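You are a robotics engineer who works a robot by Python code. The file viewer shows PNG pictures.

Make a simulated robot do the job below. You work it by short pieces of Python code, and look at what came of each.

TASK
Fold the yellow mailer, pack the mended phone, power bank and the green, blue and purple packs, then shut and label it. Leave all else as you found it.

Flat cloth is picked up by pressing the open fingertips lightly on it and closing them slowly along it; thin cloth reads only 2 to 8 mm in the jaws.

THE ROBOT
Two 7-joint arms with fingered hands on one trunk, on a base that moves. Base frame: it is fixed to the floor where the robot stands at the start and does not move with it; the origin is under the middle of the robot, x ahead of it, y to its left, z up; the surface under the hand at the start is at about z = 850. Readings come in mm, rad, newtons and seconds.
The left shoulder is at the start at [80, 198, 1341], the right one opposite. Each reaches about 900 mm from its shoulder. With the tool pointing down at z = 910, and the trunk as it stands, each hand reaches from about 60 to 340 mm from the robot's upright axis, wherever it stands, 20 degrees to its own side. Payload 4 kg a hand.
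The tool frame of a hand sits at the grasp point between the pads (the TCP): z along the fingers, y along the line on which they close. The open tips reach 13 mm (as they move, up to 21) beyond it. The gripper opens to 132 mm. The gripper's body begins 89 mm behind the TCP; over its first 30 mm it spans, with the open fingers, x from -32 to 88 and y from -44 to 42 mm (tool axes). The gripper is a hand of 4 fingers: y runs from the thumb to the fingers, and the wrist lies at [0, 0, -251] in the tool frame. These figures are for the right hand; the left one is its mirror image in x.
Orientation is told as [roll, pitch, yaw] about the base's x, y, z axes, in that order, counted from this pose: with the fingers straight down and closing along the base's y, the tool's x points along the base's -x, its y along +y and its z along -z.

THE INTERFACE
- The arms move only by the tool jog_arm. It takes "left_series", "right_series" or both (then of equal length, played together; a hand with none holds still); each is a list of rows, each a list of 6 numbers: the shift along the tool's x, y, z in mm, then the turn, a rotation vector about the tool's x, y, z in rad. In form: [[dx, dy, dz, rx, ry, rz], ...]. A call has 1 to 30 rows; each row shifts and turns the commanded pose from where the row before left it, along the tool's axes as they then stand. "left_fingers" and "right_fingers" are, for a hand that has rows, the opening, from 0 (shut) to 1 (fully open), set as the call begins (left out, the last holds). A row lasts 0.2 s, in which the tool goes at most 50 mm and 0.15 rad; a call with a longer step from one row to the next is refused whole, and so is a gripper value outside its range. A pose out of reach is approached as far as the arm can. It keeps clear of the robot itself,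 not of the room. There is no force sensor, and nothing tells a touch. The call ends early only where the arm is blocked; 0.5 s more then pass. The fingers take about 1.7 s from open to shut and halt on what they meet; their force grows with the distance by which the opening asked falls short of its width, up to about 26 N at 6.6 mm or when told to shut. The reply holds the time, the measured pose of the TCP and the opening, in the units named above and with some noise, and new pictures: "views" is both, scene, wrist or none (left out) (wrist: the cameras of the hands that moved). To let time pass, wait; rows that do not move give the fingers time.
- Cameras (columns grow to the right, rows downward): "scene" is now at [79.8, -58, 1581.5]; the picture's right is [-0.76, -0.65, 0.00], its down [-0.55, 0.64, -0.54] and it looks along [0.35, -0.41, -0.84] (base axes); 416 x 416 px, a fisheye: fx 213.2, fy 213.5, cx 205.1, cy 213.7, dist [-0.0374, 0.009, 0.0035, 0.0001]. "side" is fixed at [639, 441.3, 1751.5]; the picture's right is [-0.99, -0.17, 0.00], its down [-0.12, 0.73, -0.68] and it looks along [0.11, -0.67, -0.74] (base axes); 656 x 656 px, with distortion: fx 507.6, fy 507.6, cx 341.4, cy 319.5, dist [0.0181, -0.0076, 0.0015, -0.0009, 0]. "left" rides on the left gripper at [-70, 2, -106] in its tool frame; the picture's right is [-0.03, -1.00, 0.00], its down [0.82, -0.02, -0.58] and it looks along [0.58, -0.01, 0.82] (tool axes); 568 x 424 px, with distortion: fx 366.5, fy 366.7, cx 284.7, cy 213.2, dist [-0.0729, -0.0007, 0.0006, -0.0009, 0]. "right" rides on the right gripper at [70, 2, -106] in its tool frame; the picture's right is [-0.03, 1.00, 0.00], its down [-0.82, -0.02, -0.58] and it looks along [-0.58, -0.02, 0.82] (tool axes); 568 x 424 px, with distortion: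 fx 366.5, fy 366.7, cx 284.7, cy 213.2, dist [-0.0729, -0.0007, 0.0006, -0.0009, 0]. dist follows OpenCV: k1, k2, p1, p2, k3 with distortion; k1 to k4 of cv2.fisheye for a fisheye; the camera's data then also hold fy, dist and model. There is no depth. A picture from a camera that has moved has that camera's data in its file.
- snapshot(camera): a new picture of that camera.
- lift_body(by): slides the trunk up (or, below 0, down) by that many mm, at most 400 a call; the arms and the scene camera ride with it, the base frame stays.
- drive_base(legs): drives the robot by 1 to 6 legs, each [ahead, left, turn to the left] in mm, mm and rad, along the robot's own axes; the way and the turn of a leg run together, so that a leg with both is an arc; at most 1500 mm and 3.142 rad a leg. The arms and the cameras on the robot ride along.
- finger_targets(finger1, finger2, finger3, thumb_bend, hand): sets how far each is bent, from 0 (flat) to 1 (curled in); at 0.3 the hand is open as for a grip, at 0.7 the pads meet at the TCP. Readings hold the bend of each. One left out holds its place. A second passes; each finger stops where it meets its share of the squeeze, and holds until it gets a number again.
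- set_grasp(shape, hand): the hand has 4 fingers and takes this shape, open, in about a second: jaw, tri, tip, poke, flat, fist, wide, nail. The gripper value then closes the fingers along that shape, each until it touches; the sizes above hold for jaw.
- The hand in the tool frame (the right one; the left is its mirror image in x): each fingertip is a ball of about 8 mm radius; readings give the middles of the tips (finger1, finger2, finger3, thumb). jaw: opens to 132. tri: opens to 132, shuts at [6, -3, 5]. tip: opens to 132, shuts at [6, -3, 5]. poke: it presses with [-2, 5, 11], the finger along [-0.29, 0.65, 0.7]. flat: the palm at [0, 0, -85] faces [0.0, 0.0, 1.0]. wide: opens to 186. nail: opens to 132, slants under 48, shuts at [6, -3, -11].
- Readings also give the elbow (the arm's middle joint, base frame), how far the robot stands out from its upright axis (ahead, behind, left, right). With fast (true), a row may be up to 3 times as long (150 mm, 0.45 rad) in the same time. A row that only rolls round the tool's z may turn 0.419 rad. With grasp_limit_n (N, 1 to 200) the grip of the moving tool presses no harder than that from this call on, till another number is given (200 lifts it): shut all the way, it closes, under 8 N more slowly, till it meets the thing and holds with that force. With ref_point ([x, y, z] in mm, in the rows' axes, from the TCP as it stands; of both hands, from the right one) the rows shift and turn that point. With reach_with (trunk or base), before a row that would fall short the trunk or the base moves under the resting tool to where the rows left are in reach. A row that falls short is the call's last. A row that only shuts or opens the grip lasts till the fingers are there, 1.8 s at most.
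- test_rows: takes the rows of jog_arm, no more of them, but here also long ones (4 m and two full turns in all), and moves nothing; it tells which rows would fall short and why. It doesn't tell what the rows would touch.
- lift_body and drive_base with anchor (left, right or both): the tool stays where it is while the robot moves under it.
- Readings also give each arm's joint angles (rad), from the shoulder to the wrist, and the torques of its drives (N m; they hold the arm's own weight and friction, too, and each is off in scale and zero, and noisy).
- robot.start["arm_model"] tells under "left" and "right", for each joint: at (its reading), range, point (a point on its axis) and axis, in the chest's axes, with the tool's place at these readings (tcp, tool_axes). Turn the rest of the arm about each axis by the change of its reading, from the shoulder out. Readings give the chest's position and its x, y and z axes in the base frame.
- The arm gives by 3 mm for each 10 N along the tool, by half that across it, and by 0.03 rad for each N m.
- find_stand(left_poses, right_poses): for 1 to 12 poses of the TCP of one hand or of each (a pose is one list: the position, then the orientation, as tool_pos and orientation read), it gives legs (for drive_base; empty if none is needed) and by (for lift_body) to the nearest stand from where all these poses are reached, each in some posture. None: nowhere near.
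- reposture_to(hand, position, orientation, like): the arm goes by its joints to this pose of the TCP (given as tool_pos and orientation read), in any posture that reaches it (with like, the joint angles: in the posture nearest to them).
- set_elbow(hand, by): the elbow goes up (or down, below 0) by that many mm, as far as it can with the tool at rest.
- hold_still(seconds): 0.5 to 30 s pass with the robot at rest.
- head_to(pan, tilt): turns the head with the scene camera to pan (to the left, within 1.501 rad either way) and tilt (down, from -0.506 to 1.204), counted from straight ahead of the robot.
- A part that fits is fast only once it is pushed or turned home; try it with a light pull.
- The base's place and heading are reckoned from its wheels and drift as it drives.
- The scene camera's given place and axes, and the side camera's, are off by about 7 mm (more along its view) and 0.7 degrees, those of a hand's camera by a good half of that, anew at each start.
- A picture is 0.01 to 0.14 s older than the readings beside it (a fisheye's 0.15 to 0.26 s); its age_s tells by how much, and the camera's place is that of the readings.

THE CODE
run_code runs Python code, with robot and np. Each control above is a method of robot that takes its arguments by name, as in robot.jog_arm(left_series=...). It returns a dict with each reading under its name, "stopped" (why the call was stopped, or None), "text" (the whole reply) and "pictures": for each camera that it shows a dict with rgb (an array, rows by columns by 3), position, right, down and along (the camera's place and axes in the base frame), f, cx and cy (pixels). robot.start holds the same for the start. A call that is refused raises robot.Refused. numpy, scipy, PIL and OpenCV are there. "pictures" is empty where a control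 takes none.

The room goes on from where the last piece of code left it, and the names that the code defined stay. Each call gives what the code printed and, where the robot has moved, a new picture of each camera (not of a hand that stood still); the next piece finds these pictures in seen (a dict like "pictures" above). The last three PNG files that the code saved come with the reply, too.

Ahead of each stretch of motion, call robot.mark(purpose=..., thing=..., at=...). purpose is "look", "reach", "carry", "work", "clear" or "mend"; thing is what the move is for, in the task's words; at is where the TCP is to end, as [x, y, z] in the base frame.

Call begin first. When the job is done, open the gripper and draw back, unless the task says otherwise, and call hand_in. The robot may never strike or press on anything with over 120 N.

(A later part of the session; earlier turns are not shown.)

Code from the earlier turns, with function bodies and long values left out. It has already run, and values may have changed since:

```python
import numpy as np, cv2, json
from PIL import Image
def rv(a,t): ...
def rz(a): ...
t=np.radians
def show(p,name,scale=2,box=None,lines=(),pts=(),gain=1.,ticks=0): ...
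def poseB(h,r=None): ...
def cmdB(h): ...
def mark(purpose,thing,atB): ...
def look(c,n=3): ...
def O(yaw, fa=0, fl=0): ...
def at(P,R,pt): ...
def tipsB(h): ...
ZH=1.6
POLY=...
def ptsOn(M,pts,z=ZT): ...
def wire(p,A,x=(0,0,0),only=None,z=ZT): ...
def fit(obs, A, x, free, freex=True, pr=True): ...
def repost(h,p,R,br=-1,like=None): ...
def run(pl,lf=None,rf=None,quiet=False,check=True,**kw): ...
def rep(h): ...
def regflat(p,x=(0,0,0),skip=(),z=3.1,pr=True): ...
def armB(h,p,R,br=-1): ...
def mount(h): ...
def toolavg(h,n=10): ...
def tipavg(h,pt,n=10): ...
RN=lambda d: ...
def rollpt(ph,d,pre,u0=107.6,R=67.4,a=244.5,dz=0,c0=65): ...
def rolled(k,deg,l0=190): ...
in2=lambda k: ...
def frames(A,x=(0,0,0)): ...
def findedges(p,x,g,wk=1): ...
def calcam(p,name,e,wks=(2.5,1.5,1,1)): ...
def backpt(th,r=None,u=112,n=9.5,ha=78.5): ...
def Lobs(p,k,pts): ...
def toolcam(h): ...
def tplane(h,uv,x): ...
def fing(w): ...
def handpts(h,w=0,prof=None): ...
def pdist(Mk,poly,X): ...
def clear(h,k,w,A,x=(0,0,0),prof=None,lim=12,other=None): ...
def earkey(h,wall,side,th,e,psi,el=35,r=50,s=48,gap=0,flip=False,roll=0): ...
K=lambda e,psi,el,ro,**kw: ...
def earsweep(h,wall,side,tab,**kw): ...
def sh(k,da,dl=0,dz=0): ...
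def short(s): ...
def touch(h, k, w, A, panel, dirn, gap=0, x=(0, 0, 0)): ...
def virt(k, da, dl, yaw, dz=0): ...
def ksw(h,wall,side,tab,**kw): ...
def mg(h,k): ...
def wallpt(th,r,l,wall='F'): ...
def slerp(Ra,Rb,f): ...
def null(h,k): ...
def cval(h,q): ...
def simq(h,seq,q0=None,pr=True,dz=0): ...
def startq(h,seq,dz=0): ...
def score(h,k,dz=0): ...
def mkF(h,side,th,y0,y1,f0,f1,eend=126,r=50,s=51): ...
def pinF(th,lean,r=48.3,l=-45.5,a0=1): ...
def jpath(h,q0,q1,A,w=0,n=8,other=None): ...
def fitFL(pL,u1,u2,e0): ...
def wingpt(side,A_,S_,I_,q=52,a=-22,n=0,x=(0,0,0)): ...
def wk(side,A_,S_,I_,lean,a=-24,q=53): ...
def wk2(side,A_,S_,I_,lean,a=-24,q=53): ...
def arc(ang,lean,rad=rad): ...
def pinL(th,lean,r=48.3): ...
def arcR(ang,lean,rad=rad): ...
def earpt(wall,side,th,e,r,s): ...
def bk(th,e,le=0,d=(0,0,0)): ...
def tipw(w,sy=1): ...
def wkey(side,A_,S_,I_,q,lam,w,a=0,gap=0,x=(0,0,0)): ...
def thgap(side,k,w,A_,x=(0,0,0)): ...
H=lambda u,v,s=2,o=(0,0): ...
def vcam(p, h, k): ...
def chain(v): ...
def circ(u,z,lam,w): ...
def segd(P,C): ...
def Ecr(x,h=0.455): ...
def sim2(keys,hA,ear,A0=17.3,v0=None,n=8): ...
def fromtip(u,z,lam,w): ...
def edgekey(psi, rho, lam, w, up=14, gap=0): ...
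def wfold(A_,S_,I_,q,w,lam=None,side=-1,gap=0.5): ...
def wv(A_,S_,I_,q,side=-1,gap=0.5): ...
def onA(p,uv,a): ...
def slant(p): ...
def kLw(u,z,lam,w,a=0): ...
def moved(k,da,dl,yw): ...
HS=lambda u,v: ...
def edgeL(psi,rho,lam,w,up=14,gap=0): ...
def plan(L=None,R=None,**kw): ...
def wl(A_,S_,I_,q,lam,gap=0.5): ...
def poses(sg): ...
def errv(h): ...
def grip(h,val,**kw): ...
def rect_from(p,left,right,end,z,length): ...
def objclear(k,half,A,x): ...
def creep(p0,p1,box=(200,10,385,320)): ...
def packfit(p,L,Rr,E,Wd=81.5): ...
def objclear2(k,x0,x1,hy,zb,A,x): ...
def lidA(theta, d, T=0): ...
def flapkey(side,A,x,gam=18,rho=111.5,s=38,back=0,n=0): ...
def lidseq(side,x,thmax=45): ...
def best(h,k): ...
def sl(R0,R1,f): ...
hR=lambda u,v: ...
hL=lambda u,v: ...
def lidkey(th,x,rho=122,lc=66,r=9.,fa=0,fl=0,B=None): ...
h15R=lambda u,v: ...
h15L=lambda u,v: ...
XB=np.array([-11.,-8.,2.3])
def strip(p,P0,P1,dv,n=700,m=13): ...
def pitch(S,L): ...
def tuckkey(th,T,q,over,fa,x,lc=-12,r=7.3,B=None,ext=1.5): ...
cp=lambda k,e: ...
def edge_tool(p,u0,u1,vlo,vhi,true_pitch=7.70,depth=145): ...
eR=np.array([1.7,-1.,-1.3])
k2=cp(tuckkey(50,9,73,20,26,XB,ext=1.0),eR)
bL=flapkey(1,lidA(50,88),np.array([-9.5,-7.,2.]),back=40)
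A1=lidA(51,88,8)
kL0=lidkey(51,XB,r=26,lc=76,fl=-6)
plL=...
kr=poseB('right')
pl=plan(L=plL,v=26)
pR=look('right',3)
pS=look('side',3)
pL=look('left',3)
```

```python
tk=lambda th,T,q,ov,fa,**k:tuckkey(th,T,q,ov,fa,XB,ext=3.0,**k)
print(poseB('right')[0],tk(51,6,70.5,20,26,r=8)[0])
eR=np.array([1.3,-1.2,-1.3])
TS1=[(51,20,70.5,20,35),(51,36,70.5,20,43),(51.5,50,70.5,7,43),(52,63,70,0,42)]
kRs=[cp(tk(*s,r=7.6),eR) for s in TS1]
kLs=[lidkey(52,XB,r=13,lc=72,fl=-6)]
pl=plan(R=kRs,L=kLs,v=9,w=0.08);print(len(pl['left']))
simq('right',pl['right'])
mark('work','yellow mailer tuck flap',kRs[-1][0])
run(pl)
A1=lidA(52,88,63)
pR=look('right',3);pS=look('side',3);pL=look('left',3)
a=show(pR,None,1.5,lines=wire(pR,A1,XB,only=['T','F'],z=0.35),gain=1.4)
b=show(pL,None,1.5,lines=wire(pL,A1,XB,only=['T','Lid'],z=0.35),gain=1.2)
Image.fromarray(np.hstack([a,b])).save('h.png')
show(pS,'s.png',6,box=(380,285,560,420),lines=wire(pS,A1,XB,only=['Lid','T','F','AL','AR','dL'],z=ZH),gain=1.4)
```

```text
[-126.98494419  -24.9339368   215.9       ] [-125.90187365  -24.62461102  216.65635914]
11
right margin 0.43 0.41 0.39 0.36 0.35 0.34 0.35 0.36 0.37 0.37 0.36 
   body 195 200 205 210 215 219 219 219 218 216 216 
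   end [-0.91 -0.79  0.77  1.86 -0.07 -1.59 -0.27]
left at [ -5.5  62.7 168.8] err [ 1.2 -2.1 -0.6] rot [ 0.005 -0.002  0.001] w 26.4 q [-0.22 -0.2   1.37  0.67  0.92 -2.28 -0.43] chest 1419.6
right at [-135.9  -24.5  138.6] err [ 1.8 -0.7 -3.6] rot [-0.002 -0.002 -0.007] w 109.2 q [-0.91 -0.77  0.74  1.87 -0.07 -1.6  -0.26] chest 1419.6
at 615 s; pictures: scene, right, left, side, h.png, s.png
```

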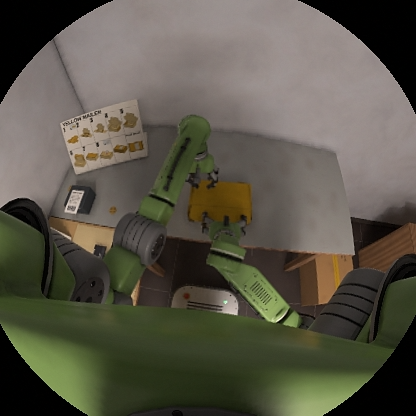

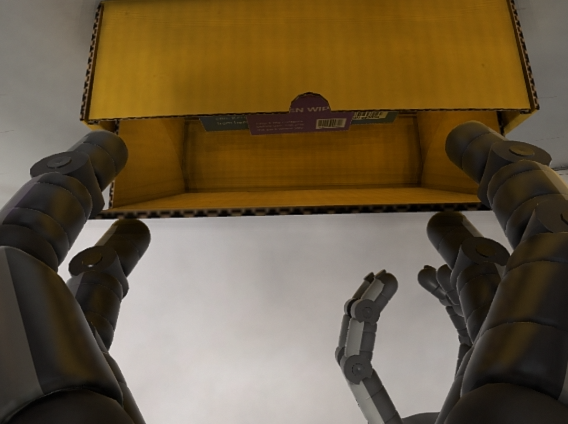

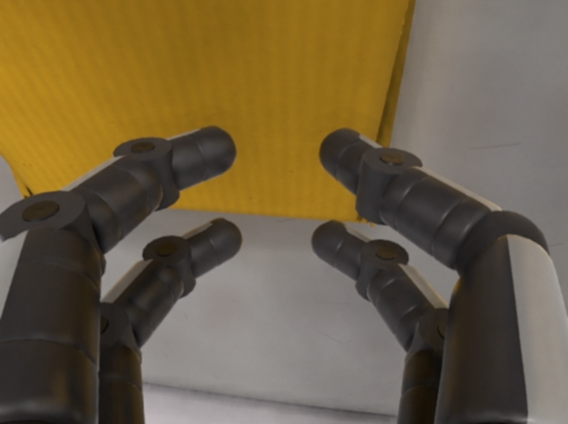

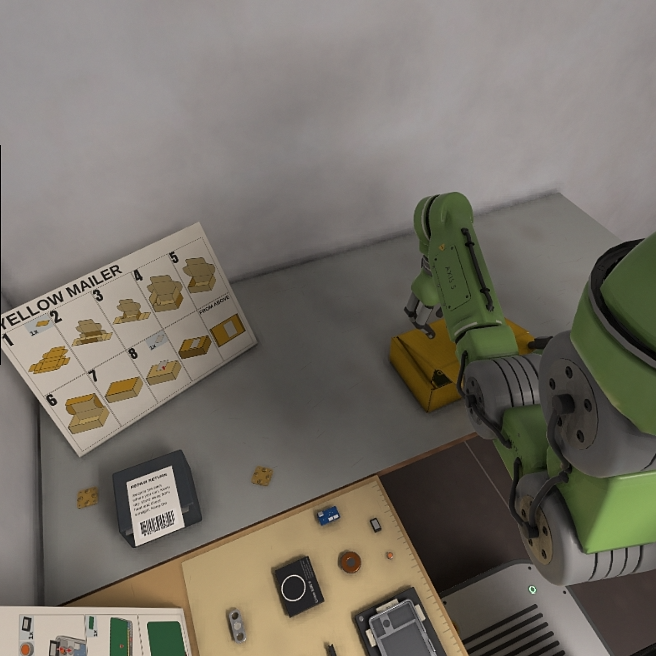

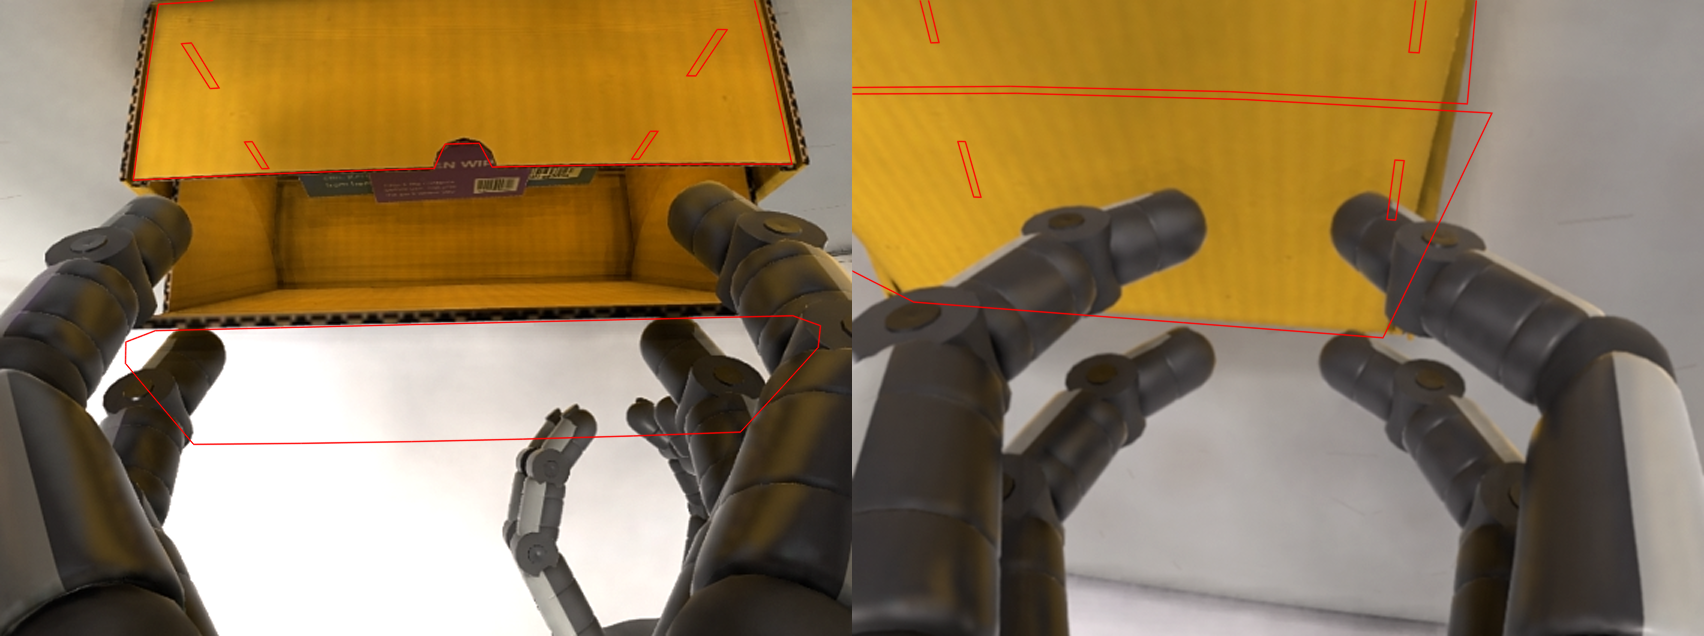

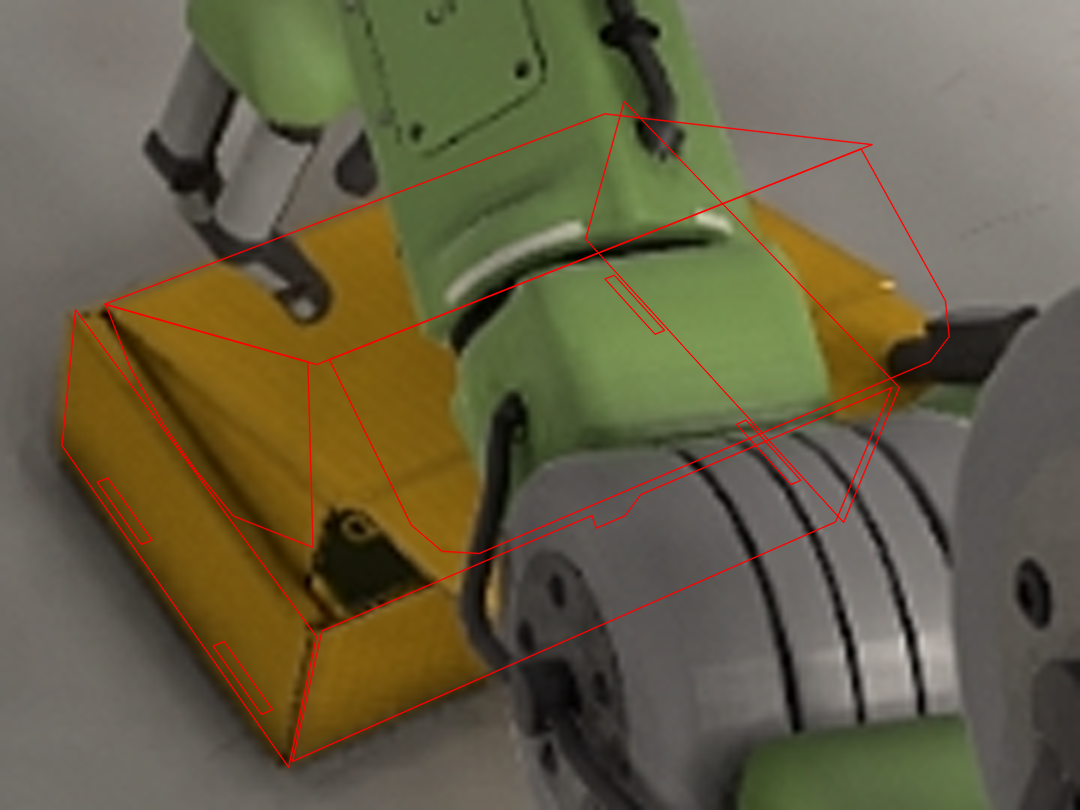

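```python
import copy
_fr=frames
def frames(A,x=(0,0,0)):
    M=_fr(A,x);S=np.eye(4);S[0,3]=3.0
    M['T']=M['Lid']@S@np.linalg.inv(M['Lid'])@M['T'];return M     # the lid is 150.5 long
POLY['T']=[(300.5,-104.4),(354.5,-104.4),(365.5,-99),(370.5,-88),(370.5,88),(365.5,99),(354.5,104.4),(300.5,104.4)]
POLY['Lid']=[(303.5 if abs(a-300.5)<.1 else a,b) for a,b in POLY['Lid']];print(POLY['Lid'])
h6=lambda u,v:np.array(H(u,v,6,(380,285)))
obs=[(pS,'Lid',(303.5,109),h6(333,510)),(pS,'Lid',(303.5,-109),h6(887,286)),(pR,'T',((370.5,-80),(370.5,80)),np.array(H(300,323,1.5))),(pR,'T',((370.5,-80),(370.5,80)),np.array(H(600,316,1.5)))]
A2,_=fit(obs,lidA(70,88,8),XB,['Lid','T'],freex=False)
print(edge_tool(pR,150,450,200,222,depth=125))
M=frames(A2,XB);P,Rr=poseB('right');print([(Rr.T@(e-P)).round(1) for e in ptsOn(M['T'],[(370.5,-70),(370.5,50)],ZH)])
print(clear('right',poseB('right'),110,A2,XB,lim=25),(np.linalg.inv(M['T'])@np.c_[tipsB('right'),np.ones(4)].T).T[:,:3].round(1)-[300.5,0,0])
show(pR,'r.png',3,box=(60,80,520,260),gain=1.7)
show(pS,'s.png',6,box=(380,285,560,420),lines=wire(pS,A2,XB,only=['Lid','T','F','AL','AR','dL'],z=ZH),gain=1.4)
show(pR,'n.png',8,box=(325,255,465,345),gain=1.3)
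```

```text
[(153, -109), (303.5, -109), (303.5, 109), (153, 109)]
x [-11.   -8.    2.3] {'Lid': 71.1, 'T': 3.1} res [ 2.   0.1  0.5 -0.2 -0.   0. ]
(array([8.114, 4.05 , 4.334]), [array([  3.3, -45. , -10.4]), array([  3.4,  53.4, -10.3])], [array([-143.8,  -69.8,  144.2]), array([-147.1,   28.5,  143.9])])
[array([  0.7, -58.6, -10.2]), array([  1.1,  61.4, -11. ])]
T:f2.0 -1.8 [[ 64.7  51.6  24.6]
 [ 47.4  51.7  -6.2]
 [ 47.8 -74.8  -6.1]
 [ 66.7 -73.3  24.8]]
at 615 s; pictures: r.png, s.png, n.png
```

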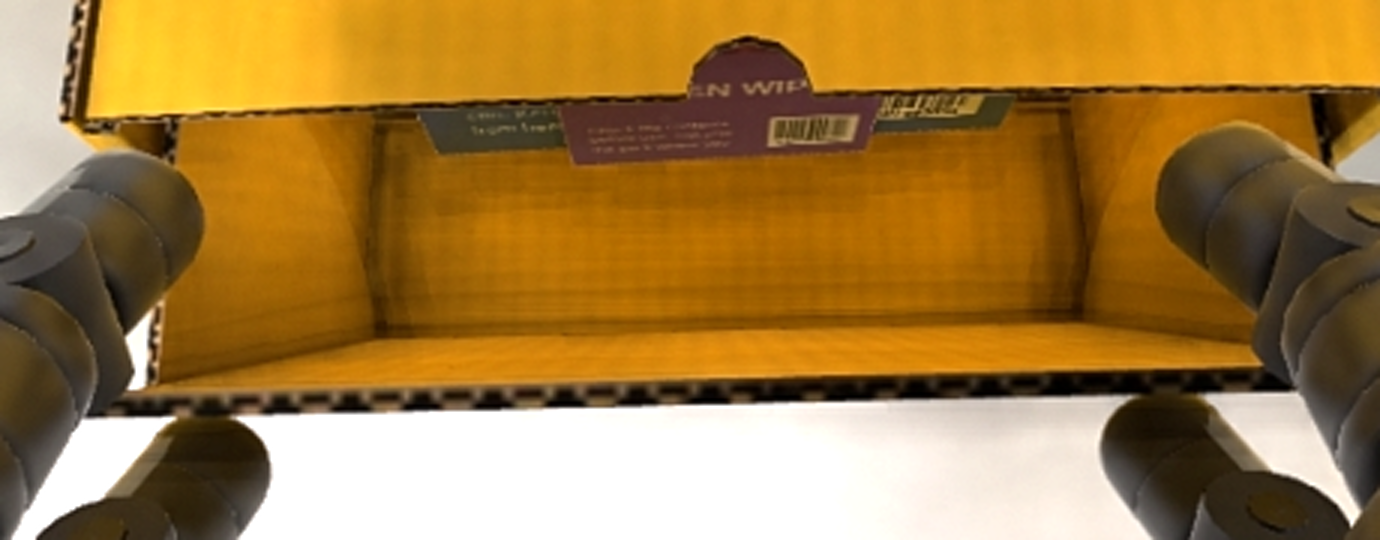

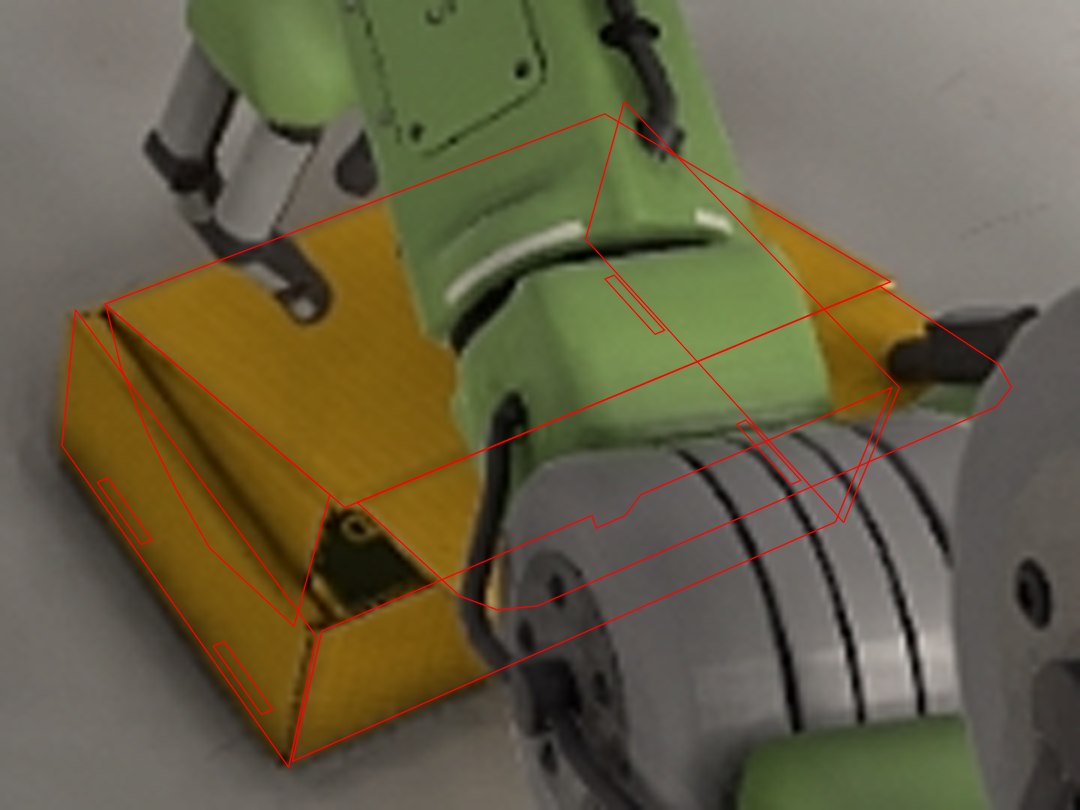

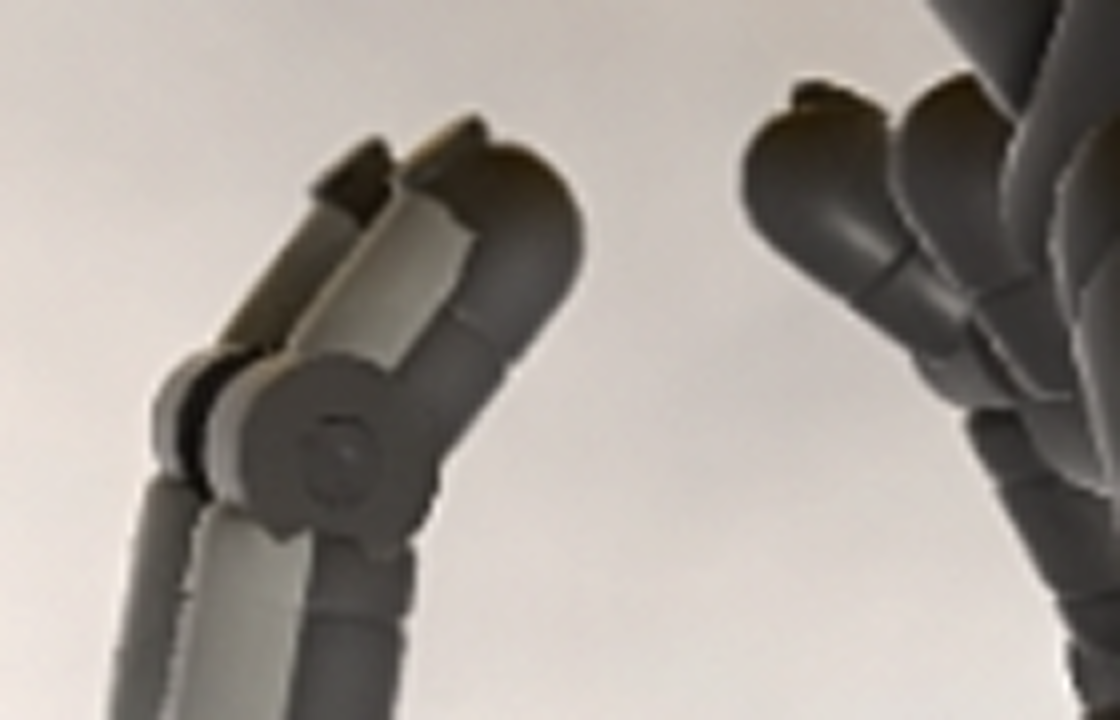

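```python
def tk2(th,T,q,fa,tilt,lc,r=6.5,w=132,x=None,B=None):
    x=XB if x is None else x
    A=lidA(th,88,T)
    if B is not None: A['B']=B;A['Lid']=th+90-B
    M=frames(A,x)['T'];P=(M@np.array([300.5+q,lc,0.35-r,1]))[:3]
    Rr=rz(t(x[2]))@O(0,fa,0)@rv(np.array([1.,0,0]),-t(tilt))
    return at(P,Rr,(-18,8+w/2,5))
print(tk2(33,0,55,32,15,-10)[1].round(2))
def cornerkey(th,d,x,gam=35,rho=104,s=56,back=0):
    k=flapkey(1,lidA(th,d),x,gam=gam,rho=rho,s=s,back=0);Rr=k[1];P=k[0]+Rr@np.array([0,0,5.])
    return at(P,Rr,(18,0,5+back))
kc=cornerkey(33,87,XB);print(kc[0],clear('left',kc,2,lidA(33,87,90),XB,lim=20))
for T in (80,90,95,100): print(T,clear('left',kc,2,lidA(33,87,T),XB,lim=12))
TS=[(33,0,58,32,15,-10,8),(33,25,63,32,15,-10,7),(33,55,61,32,15,-10,6.5),(33,75,59,32,15,-10,6),(33,90,57,32,15,-10,6),(40,103,54,32,15,-10,6),(50,109,52,32,15,-10,6),(58,111,51,32,15,-10,6),(62,111,50,32,15,-10,6),(68,106,44,32,15,-10,6)]
for s in TS:
    k=tk2(*s);print(s,k[0].round(0),clear('right',k,132,lidA(s[0],88,s[1]),XB,lim=20,other=(kc,2) if s[0]==33 else (lidkey(s[0],XB,lc=72,fl=-6),26)))
simq('right',[tk2(*s) for s in TS]);
```

```text
[[-0.85 -0.18  0.5 ]
 [-0.03  0.96  0.28]
 [-0.53  0.22 -0.82]]
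[-53.90028092 103.22052143 120.0606218 ] dL:f3.0 -0.5, T:f2.1.75 5.6, SL:f1.0 12.9, IL:f1.0 13.6, AL:th.0 14.7, eFL:th.0 19.4
80 dL:f3.0 -0.5
90 dL:f3.0 -0.5, T:f2.1.75 5.6
95 dL:f3.0 -0.5, T:f2.1.75 2.2
100 dL:f3.0 -0.5, T:f2.1.5 -0.4
(33, 0, 58, 32, 15, -10, 8) [-45. -92. 236.] T:f2.0.5 -0.8
(33, 25, 63, 32, 15, -10, 7) [-70. -93. 223.] T:f2.0 -1.3
(33, 55, 61, 32, 15, -10, 6.5) [-81. -94. 193.] T:f2.0 -1.8
(33, 75, 59, 32, 15, -10, 6) [-79. -94. 171.] T:f2.0 -2.3
(33, 90, 57, 32, 15, -10, 6) [-73. -93. 158.] T:f2.0 -2.3
(40, 103, 54, 32, 15, -10, 6) [-74. -93. 133.] T:f2.0 -2.2
(50, 109, 52, 32, 15, -10, 6) [-79. -94. 107.] T:f2.0 -2.2
(58, 111, 51, 32, 15, -10, 6) [-83. -94.  87.] T:f2.0 -2.2, F:f1.0 15.6
(62, 111, 50, 32, 15, -10, 6) [-85. -94.  78.] T:f2.0 -2.2, F:f2.0 14.3
(68, 106, 44, 32, 15, -10, 6) [-90. -94.  70.] T:f2.0 -2.2, F:f2.0 5.1
right margin 0.54 0.45 0.41 0.43 0.45 0.46 0.45 0.45 0.44 0.43 
   body 144 138 136 137 138 138 138 138 138 137 
   end [-0.18 -0.72  0.71  1.7   0.59 -1.32 -1.2 ]
at 615 s; pictures: none, as the robot has not moved
```

```python
RS=[(70,2,49,41,0,50,9,112),(62,2,51,40,0,38,9,132),(53,2,53,39,2,20,12,132),(44,1,55,36,8,2,20,132),(37,0,56,33,14,-8,25,132),(33,0,56,32,15,-10,25,132)]
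eR=np.array([1.5,-1.,-2.])
kRs=[cp(tk2(*s),eR) for s in RS]
kpre=cornerkey(33,87,XB,back=42)
plL=[(np.array([8,100,188.]),O(181,6,-5)),(np.array([18,150,188.]),O(181,16,-2)),(np.array([0,182,170.]),O(180,35,5)),(np.array([-52,182,152.]),O(180,53,12)),(np.array([-92,146,138.]),O(180,63,7)),(kpre[0]+[0,4,0],kpre[1])]
pl=plan(R=kRs,L=plL,v=24);n=len(pl['left']);print(n)
def th_of(k,w):
    # lid angle if it follows the far tip (upper bound on opening) and the near tip (lower bound)
    P=k[0]+k[1]@np.array([-18,8+w/2,5.]);q=rz(-t(XB[2]))@(P-np.r_[XB[:2],0]);d=q[[0,2]]-[76.5,78]
    a=np.degrees(np.arctan2(-d[0],d[1]));L=np.linalg.norm(d);return a+np.degrees(9/L),a+np.degrees(26/L)
for i in range(n):
    kr,kl=pl['right'][i],pl['left'][i];w=min(132,110+15*(i+1));t0,t1=th_of(kr,w);th=max(t0,min(t1,48));A=lidA(th,88,1)
    print(i,'%.0f'%th,kr[0].round(0),kl[0].round(0),clear('right',kr,w,A,XB,lim=10,other=(kl,26)),'|',clear('left',kl,26,A,XB,lim=18))
simq('right',pl['right']);simq('left',pl['left']+[kc]);
```

```text
15
0 71 [-138.  -25.  145.] [ -4.  71. 174.] T:f2.0 0.3 | 
1 69 [-136.  -28.  152.] [  4.  88. 185.] T:f3.0 0.3 | 
2 66 [-133.  -36.  161.] [ 11. 110. 188.] T:f2.0 0.3 | 
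3 63 [-128.  -45.  171.] [ 16. 135. 188.] T:f2.0 0.3 | 
4 60 [-122.  -52.  181.] [ 18. 154. 188.] T:f2.0 0.4 | 
5 56 [-115.  -58.  192.] [ 14. 169. 183.] T:f2.0 0.4 | 
6 53 [-106.  -64.  201.] [  6. 180. 175.] T:f2.0 0.4 | 
7 49 [-97. -70. 210.] [ -5. 182. 167.] T:f2.0 0.4 | 
8 48 [-87. -75. 218.] [-25. 182. 160.] T:f1.0.5 5.1 | 
9 47 [-76. -80. 225.] [-48. 182. 153.] T:f1.0.25 -2.4 | 
10 43 [-65. -84. 231.] [-69. 176. 146.] T:f1.0.25 -1.9 | 
11 39 [-52. -88. 237.] [-88. 157. 140.] T:f1.0.5 -1.8 | 
12 36 [-41. -90. 242.] [-92. 137. 137.] T:f1.0.5 -1.6 | 
13 34 [-33. -90. 245.] [-93. 116. 136.] T:f1.0.5 -1.4 | dL:f2.0 16.1
14 33 [-31. -91. 246.] [-93. 107. 136.] T:f1.0.5 -1.3 | 
right margin 0.38 0.39 0.37 0.36 0.35 0.36 0.38 0.40 0.41 0.44 0.47 0.52 0.56 0.60 0.61 
   body 215 212 208 202 195 188 181 173 164 157 151 148 147 149 149 
   end [-0.16 -0.55  1.05  1.72  0.88 -2.01 -0.81]
left margin 0.29 0.27 0.28 0.31 0.34 0.40 0.47 0.41 0.30 0.20 0.16 0.15 0.20 0.24 0.27 0.38 
   body 179 176 170 162 154 143 133 128 125 127 131 148 165 181 187 173 
   end [-0.54 -0.77  0.52  1.74 -0.84 -0.73 -0.24]
at 615 s; pictures: none, as the robot has not moved
```

```python
RS[-1]=(33,0,56,32,15,-10,24,132);RS[-2]=(37,0,56,33,14,-8,24,132)
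kRs=[cp(tk2(*s),eR) for s in RS]
pl=plan(R=kRs,L=plL,v=24)
mark('mend','yellow mailer lid',kRs[-1][0])
run(pl,rf=1.0,grasp_limit_n=200)
A1=lidA(33,86,0)
pR=look('right',3);pS=look('side',3);pL=look('left',3)
a=show(pR,None,1.5,lines=wire(pR,A1,XB,only=['T','F','Lid','dR'],z=ZH),gain=1.4)
b=show(pL,None,1.5,lines=wire(pL,A1,XB,only=['T','Lid','dL','F','SL'],z=ZH),gain=1.2)
Image.fromarray(np.hstack([a,b])).save('h.png')
show(pS,'s.png',5,box=(380,250,560,420),lines=wire(pS,A1,XB,only=['Lid','T','F','AL','AR','dL'],z=ZH),gain=1.4)
```

```text
left at [-91.  103.9 135.9] err [ 1.9 -3.   0.1] rot [-0.003 -0.004 -0.002] w 26.4 q [-0.69 -0.88  0.5   1.87 -0.86 -0.88 -0.1 ] chest 1415.4
right at [-29.3 -93.1 243.9] err [ 2.3 -2.5 -1.5] rot [-0.006 -0.001 -0.004] w 131.9 q [-0.15 -0.64  1.2   1.62  0.84 -1.95 -0.86] chest 1415.4
at 618 s; pictures: scene, right, left, side, h.png, s.png
```

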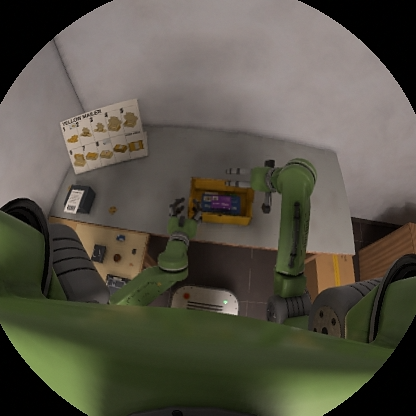

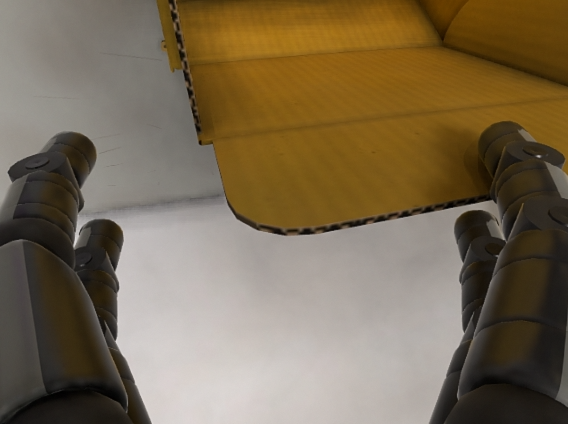

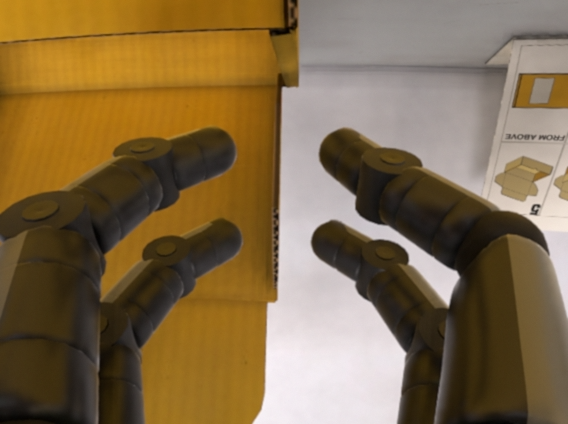

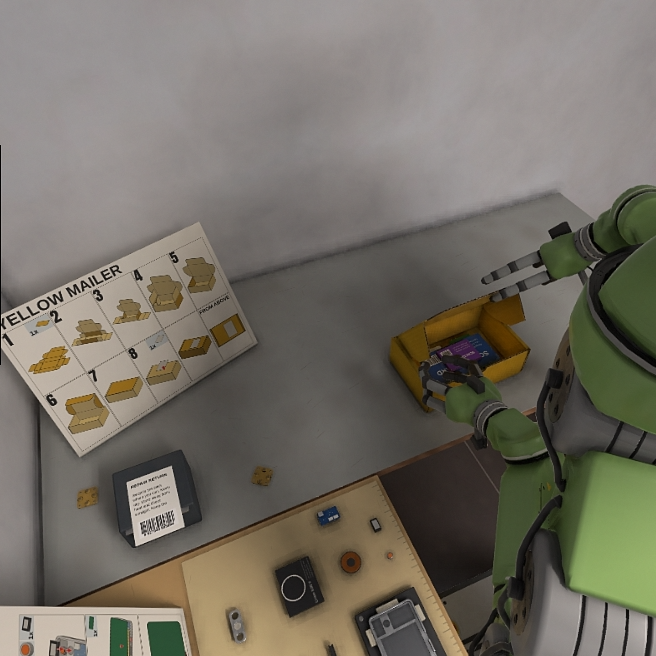

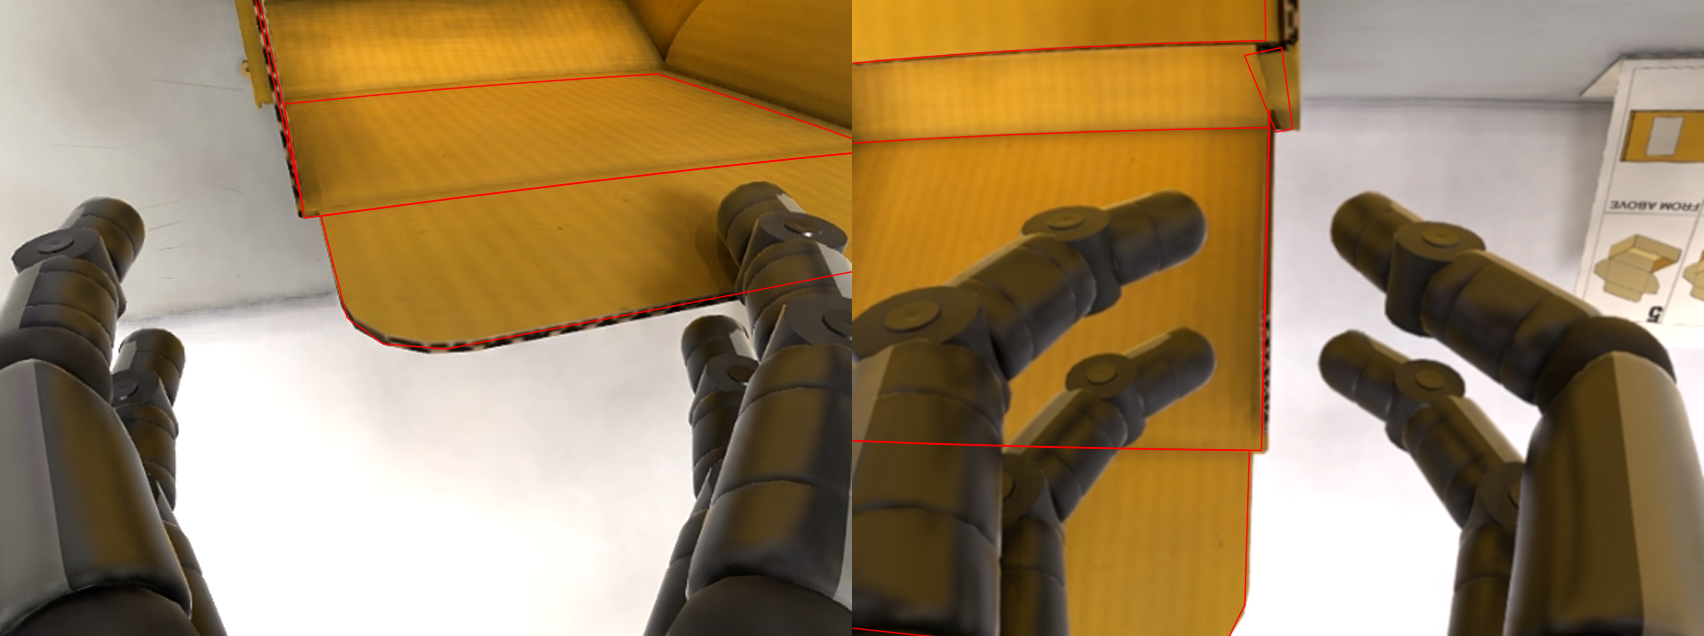

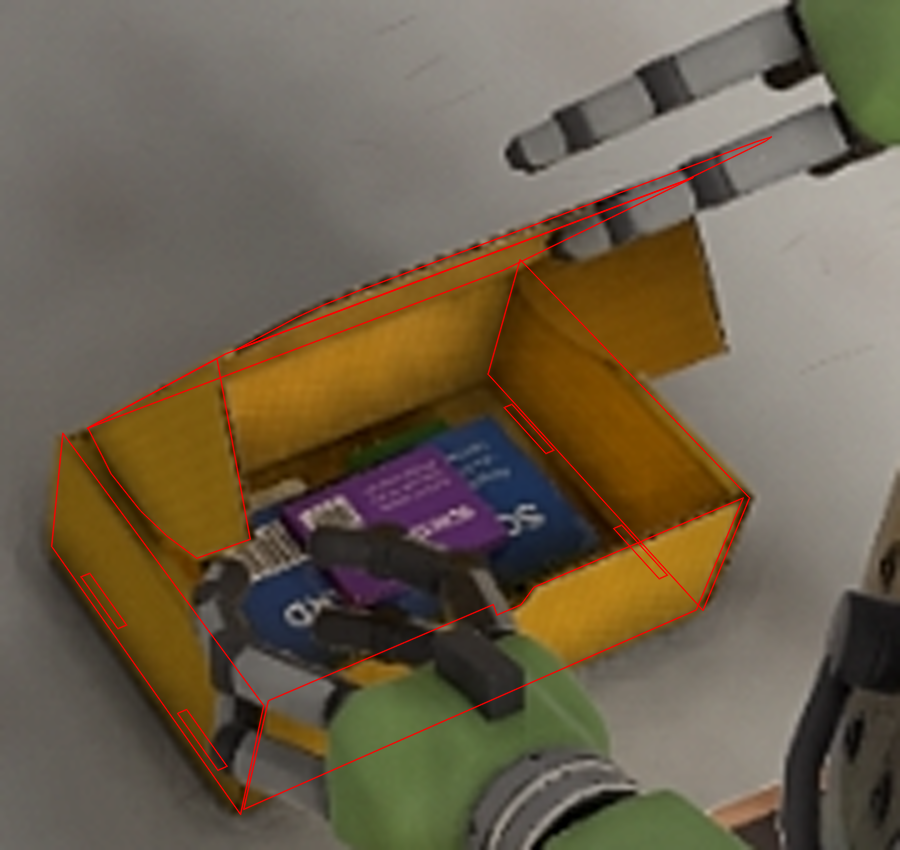

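```python
eL=np.array([1.,-2.7,0.])
kc=cp(cornerkey(33,86,XB,s=55),eL)
mark('reach','yellow mailer dust flap',kc[0])
run(plan(L=[kc],v=16),lf=18/132)
grip('left',0.,grasp_limit_n=16)
rep('left')
pL=look('left',3);pS=look('side',3)
show(pL,'l.png',2,lines=wire(pL,A1,XB,only=['T','Lid','dL','F','SL'],z=ZH),gain=1.2)
show(pS,'s.png',8,box=(385,300,485,420),lines=wire(pS,A1,XB,only=['dL'],z=ZH),gain=1.5)
M=frames(A1,XB);print((np.linalg.inv(M['dL'])@np.c_[tipsB('left'),np.ones(4)].T).T[:,:3].round(1)-[153,109,0])
```

```text
left at [-53.3 106.8 119.6] err [ 0.8 -0.3 -1. ] rot [-0.001 -0.001  0.008] w 18.9 q [-0.52 -0.78  0.52  1.74 -0.84 -0.7  -0.27] chest 1421.2
left w 0.0 [[-17.7, 5.1, 3.9], [18.3, 7.1, 5.3], [18.3, -6.0, 3.9], [-19.2, -5.4, 3.8]] t 620.6
left at [-53.1 106.5 119.5] err [ 0.9 -0.7 -1.1] rot [-0.002  0.     0.005] w 0.0 q [-0.52 -0.78  0.52  1.74 -0.84 -0.7  -0.27] chest 1421.2
[[ 83.5  85.6   4.8]
 [102.9  55.3   6.6]
 [104.1  56.2  -6.5]
 [ 82.7  87.   -5.7]]
at 621 s; pictures: scene, left, side, l.png, s.png
```

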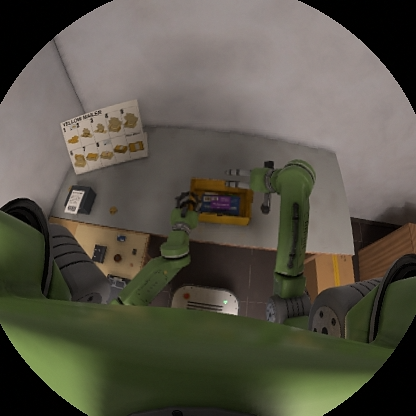

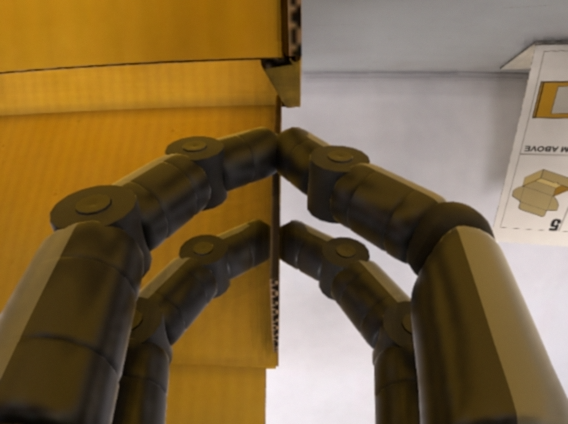

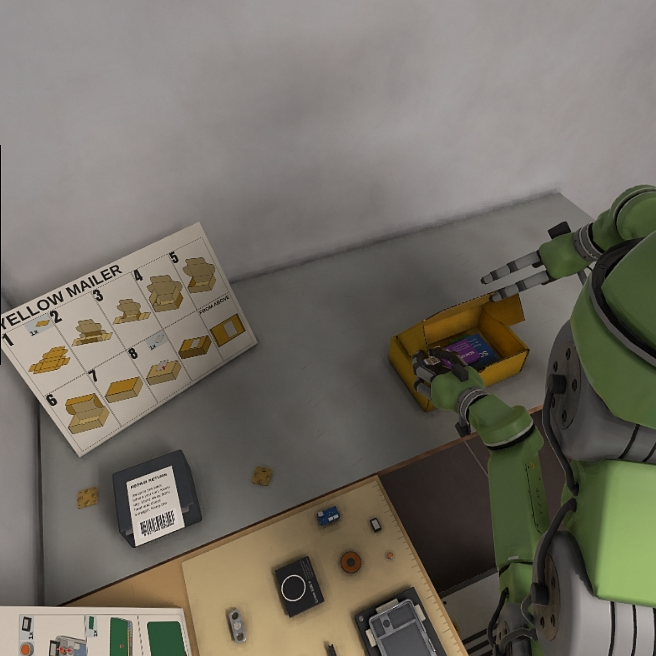

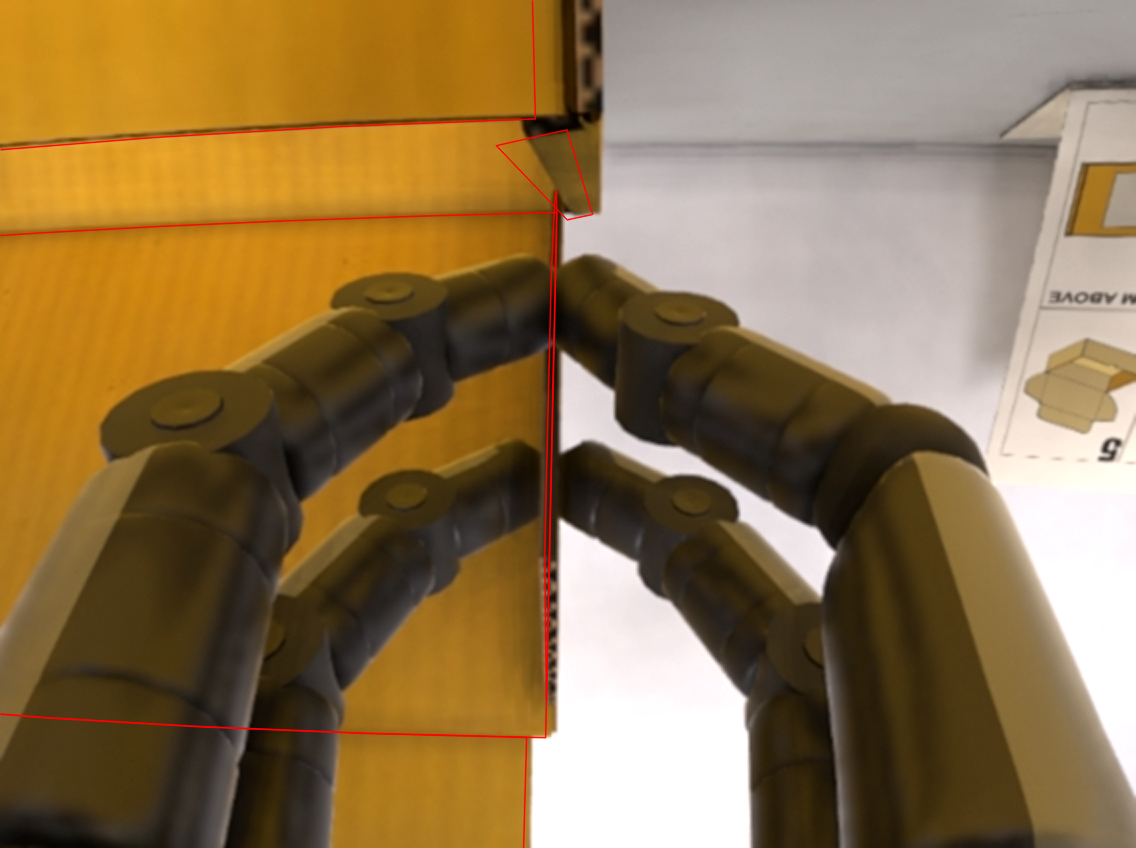

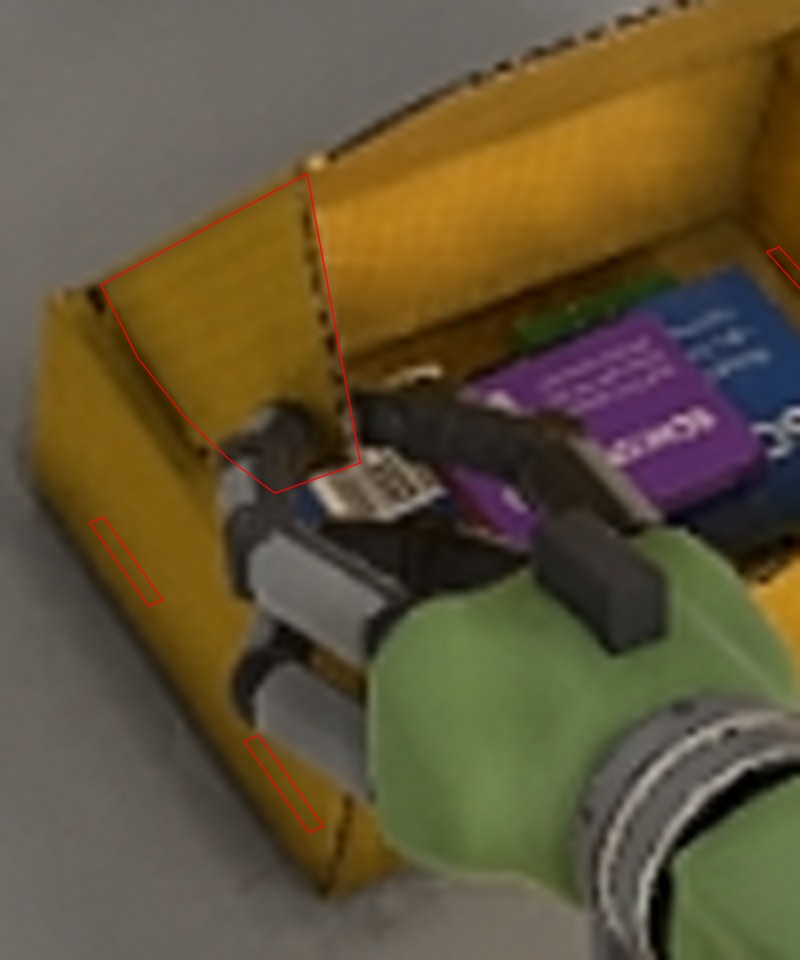

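```python
eR=np.array([1.8,-2.,-2.])
TS=[(33,0,60,32,15,-10,9),(33,12,63,32,15,-10,7.3),(33,30,62,32,15,-10,7),(33,50,60,32,15,-10,6.7),(33,70,57.7,32,15,-10,6.3),(33,88,55.7,32,15,-10,6)]
kRs=[cp(tk2(*s),eR) for s in TS]
pl=plan(R=kRs,v=9);print(len(pl['right']))
mark('work','yellow mailer tuck flap',kRs[-1][0])
run(pl);rep('left')
A1=lidA(33,86,88)
pR=look('right',3);pS=look('side',3);pL=look('left',3)
a=show(pR,None,1.5,lines=wire(pR,A1,XB,only=['T','F','Lid','dR'],z=ZH),gain=1.4)
b=show(pL,None,1.5,lines=wire(pL,A1,XB,only=['T','Lid','dL','F','SL'],z=ZH),gain=1.2)
Image.fromarray(np.hstack([a,b])).save('h.png')
show(pS,'s.png',6,box=(380,280,560,420),lines=wire(pS,A1,XB,only=['Lid','T','F','AL','AR','dL'],z=ZH),gain=1.4)
```

```text
14
right at [-73.6 -91.5 161.8] err [ 0.4 -0.2 -0.4] rot [ 0.008 -0.006  0.009] w 131.9 q [-0.17 -0.77  0.96  1.75  0.7  -1.62 -1.05] chest 1421.5
left at [-53.2 106.8 119.1] err [ 0.9 -0.4 -1.5] rot [-0.001  0.001  0.004] w 0.0 q [-0.52 -0.78  0.52  1.74 -0.84 -0.7  -0.27] chest 1421.5
at 624 s; pictures: scene, right, side, h.png, s.png
```

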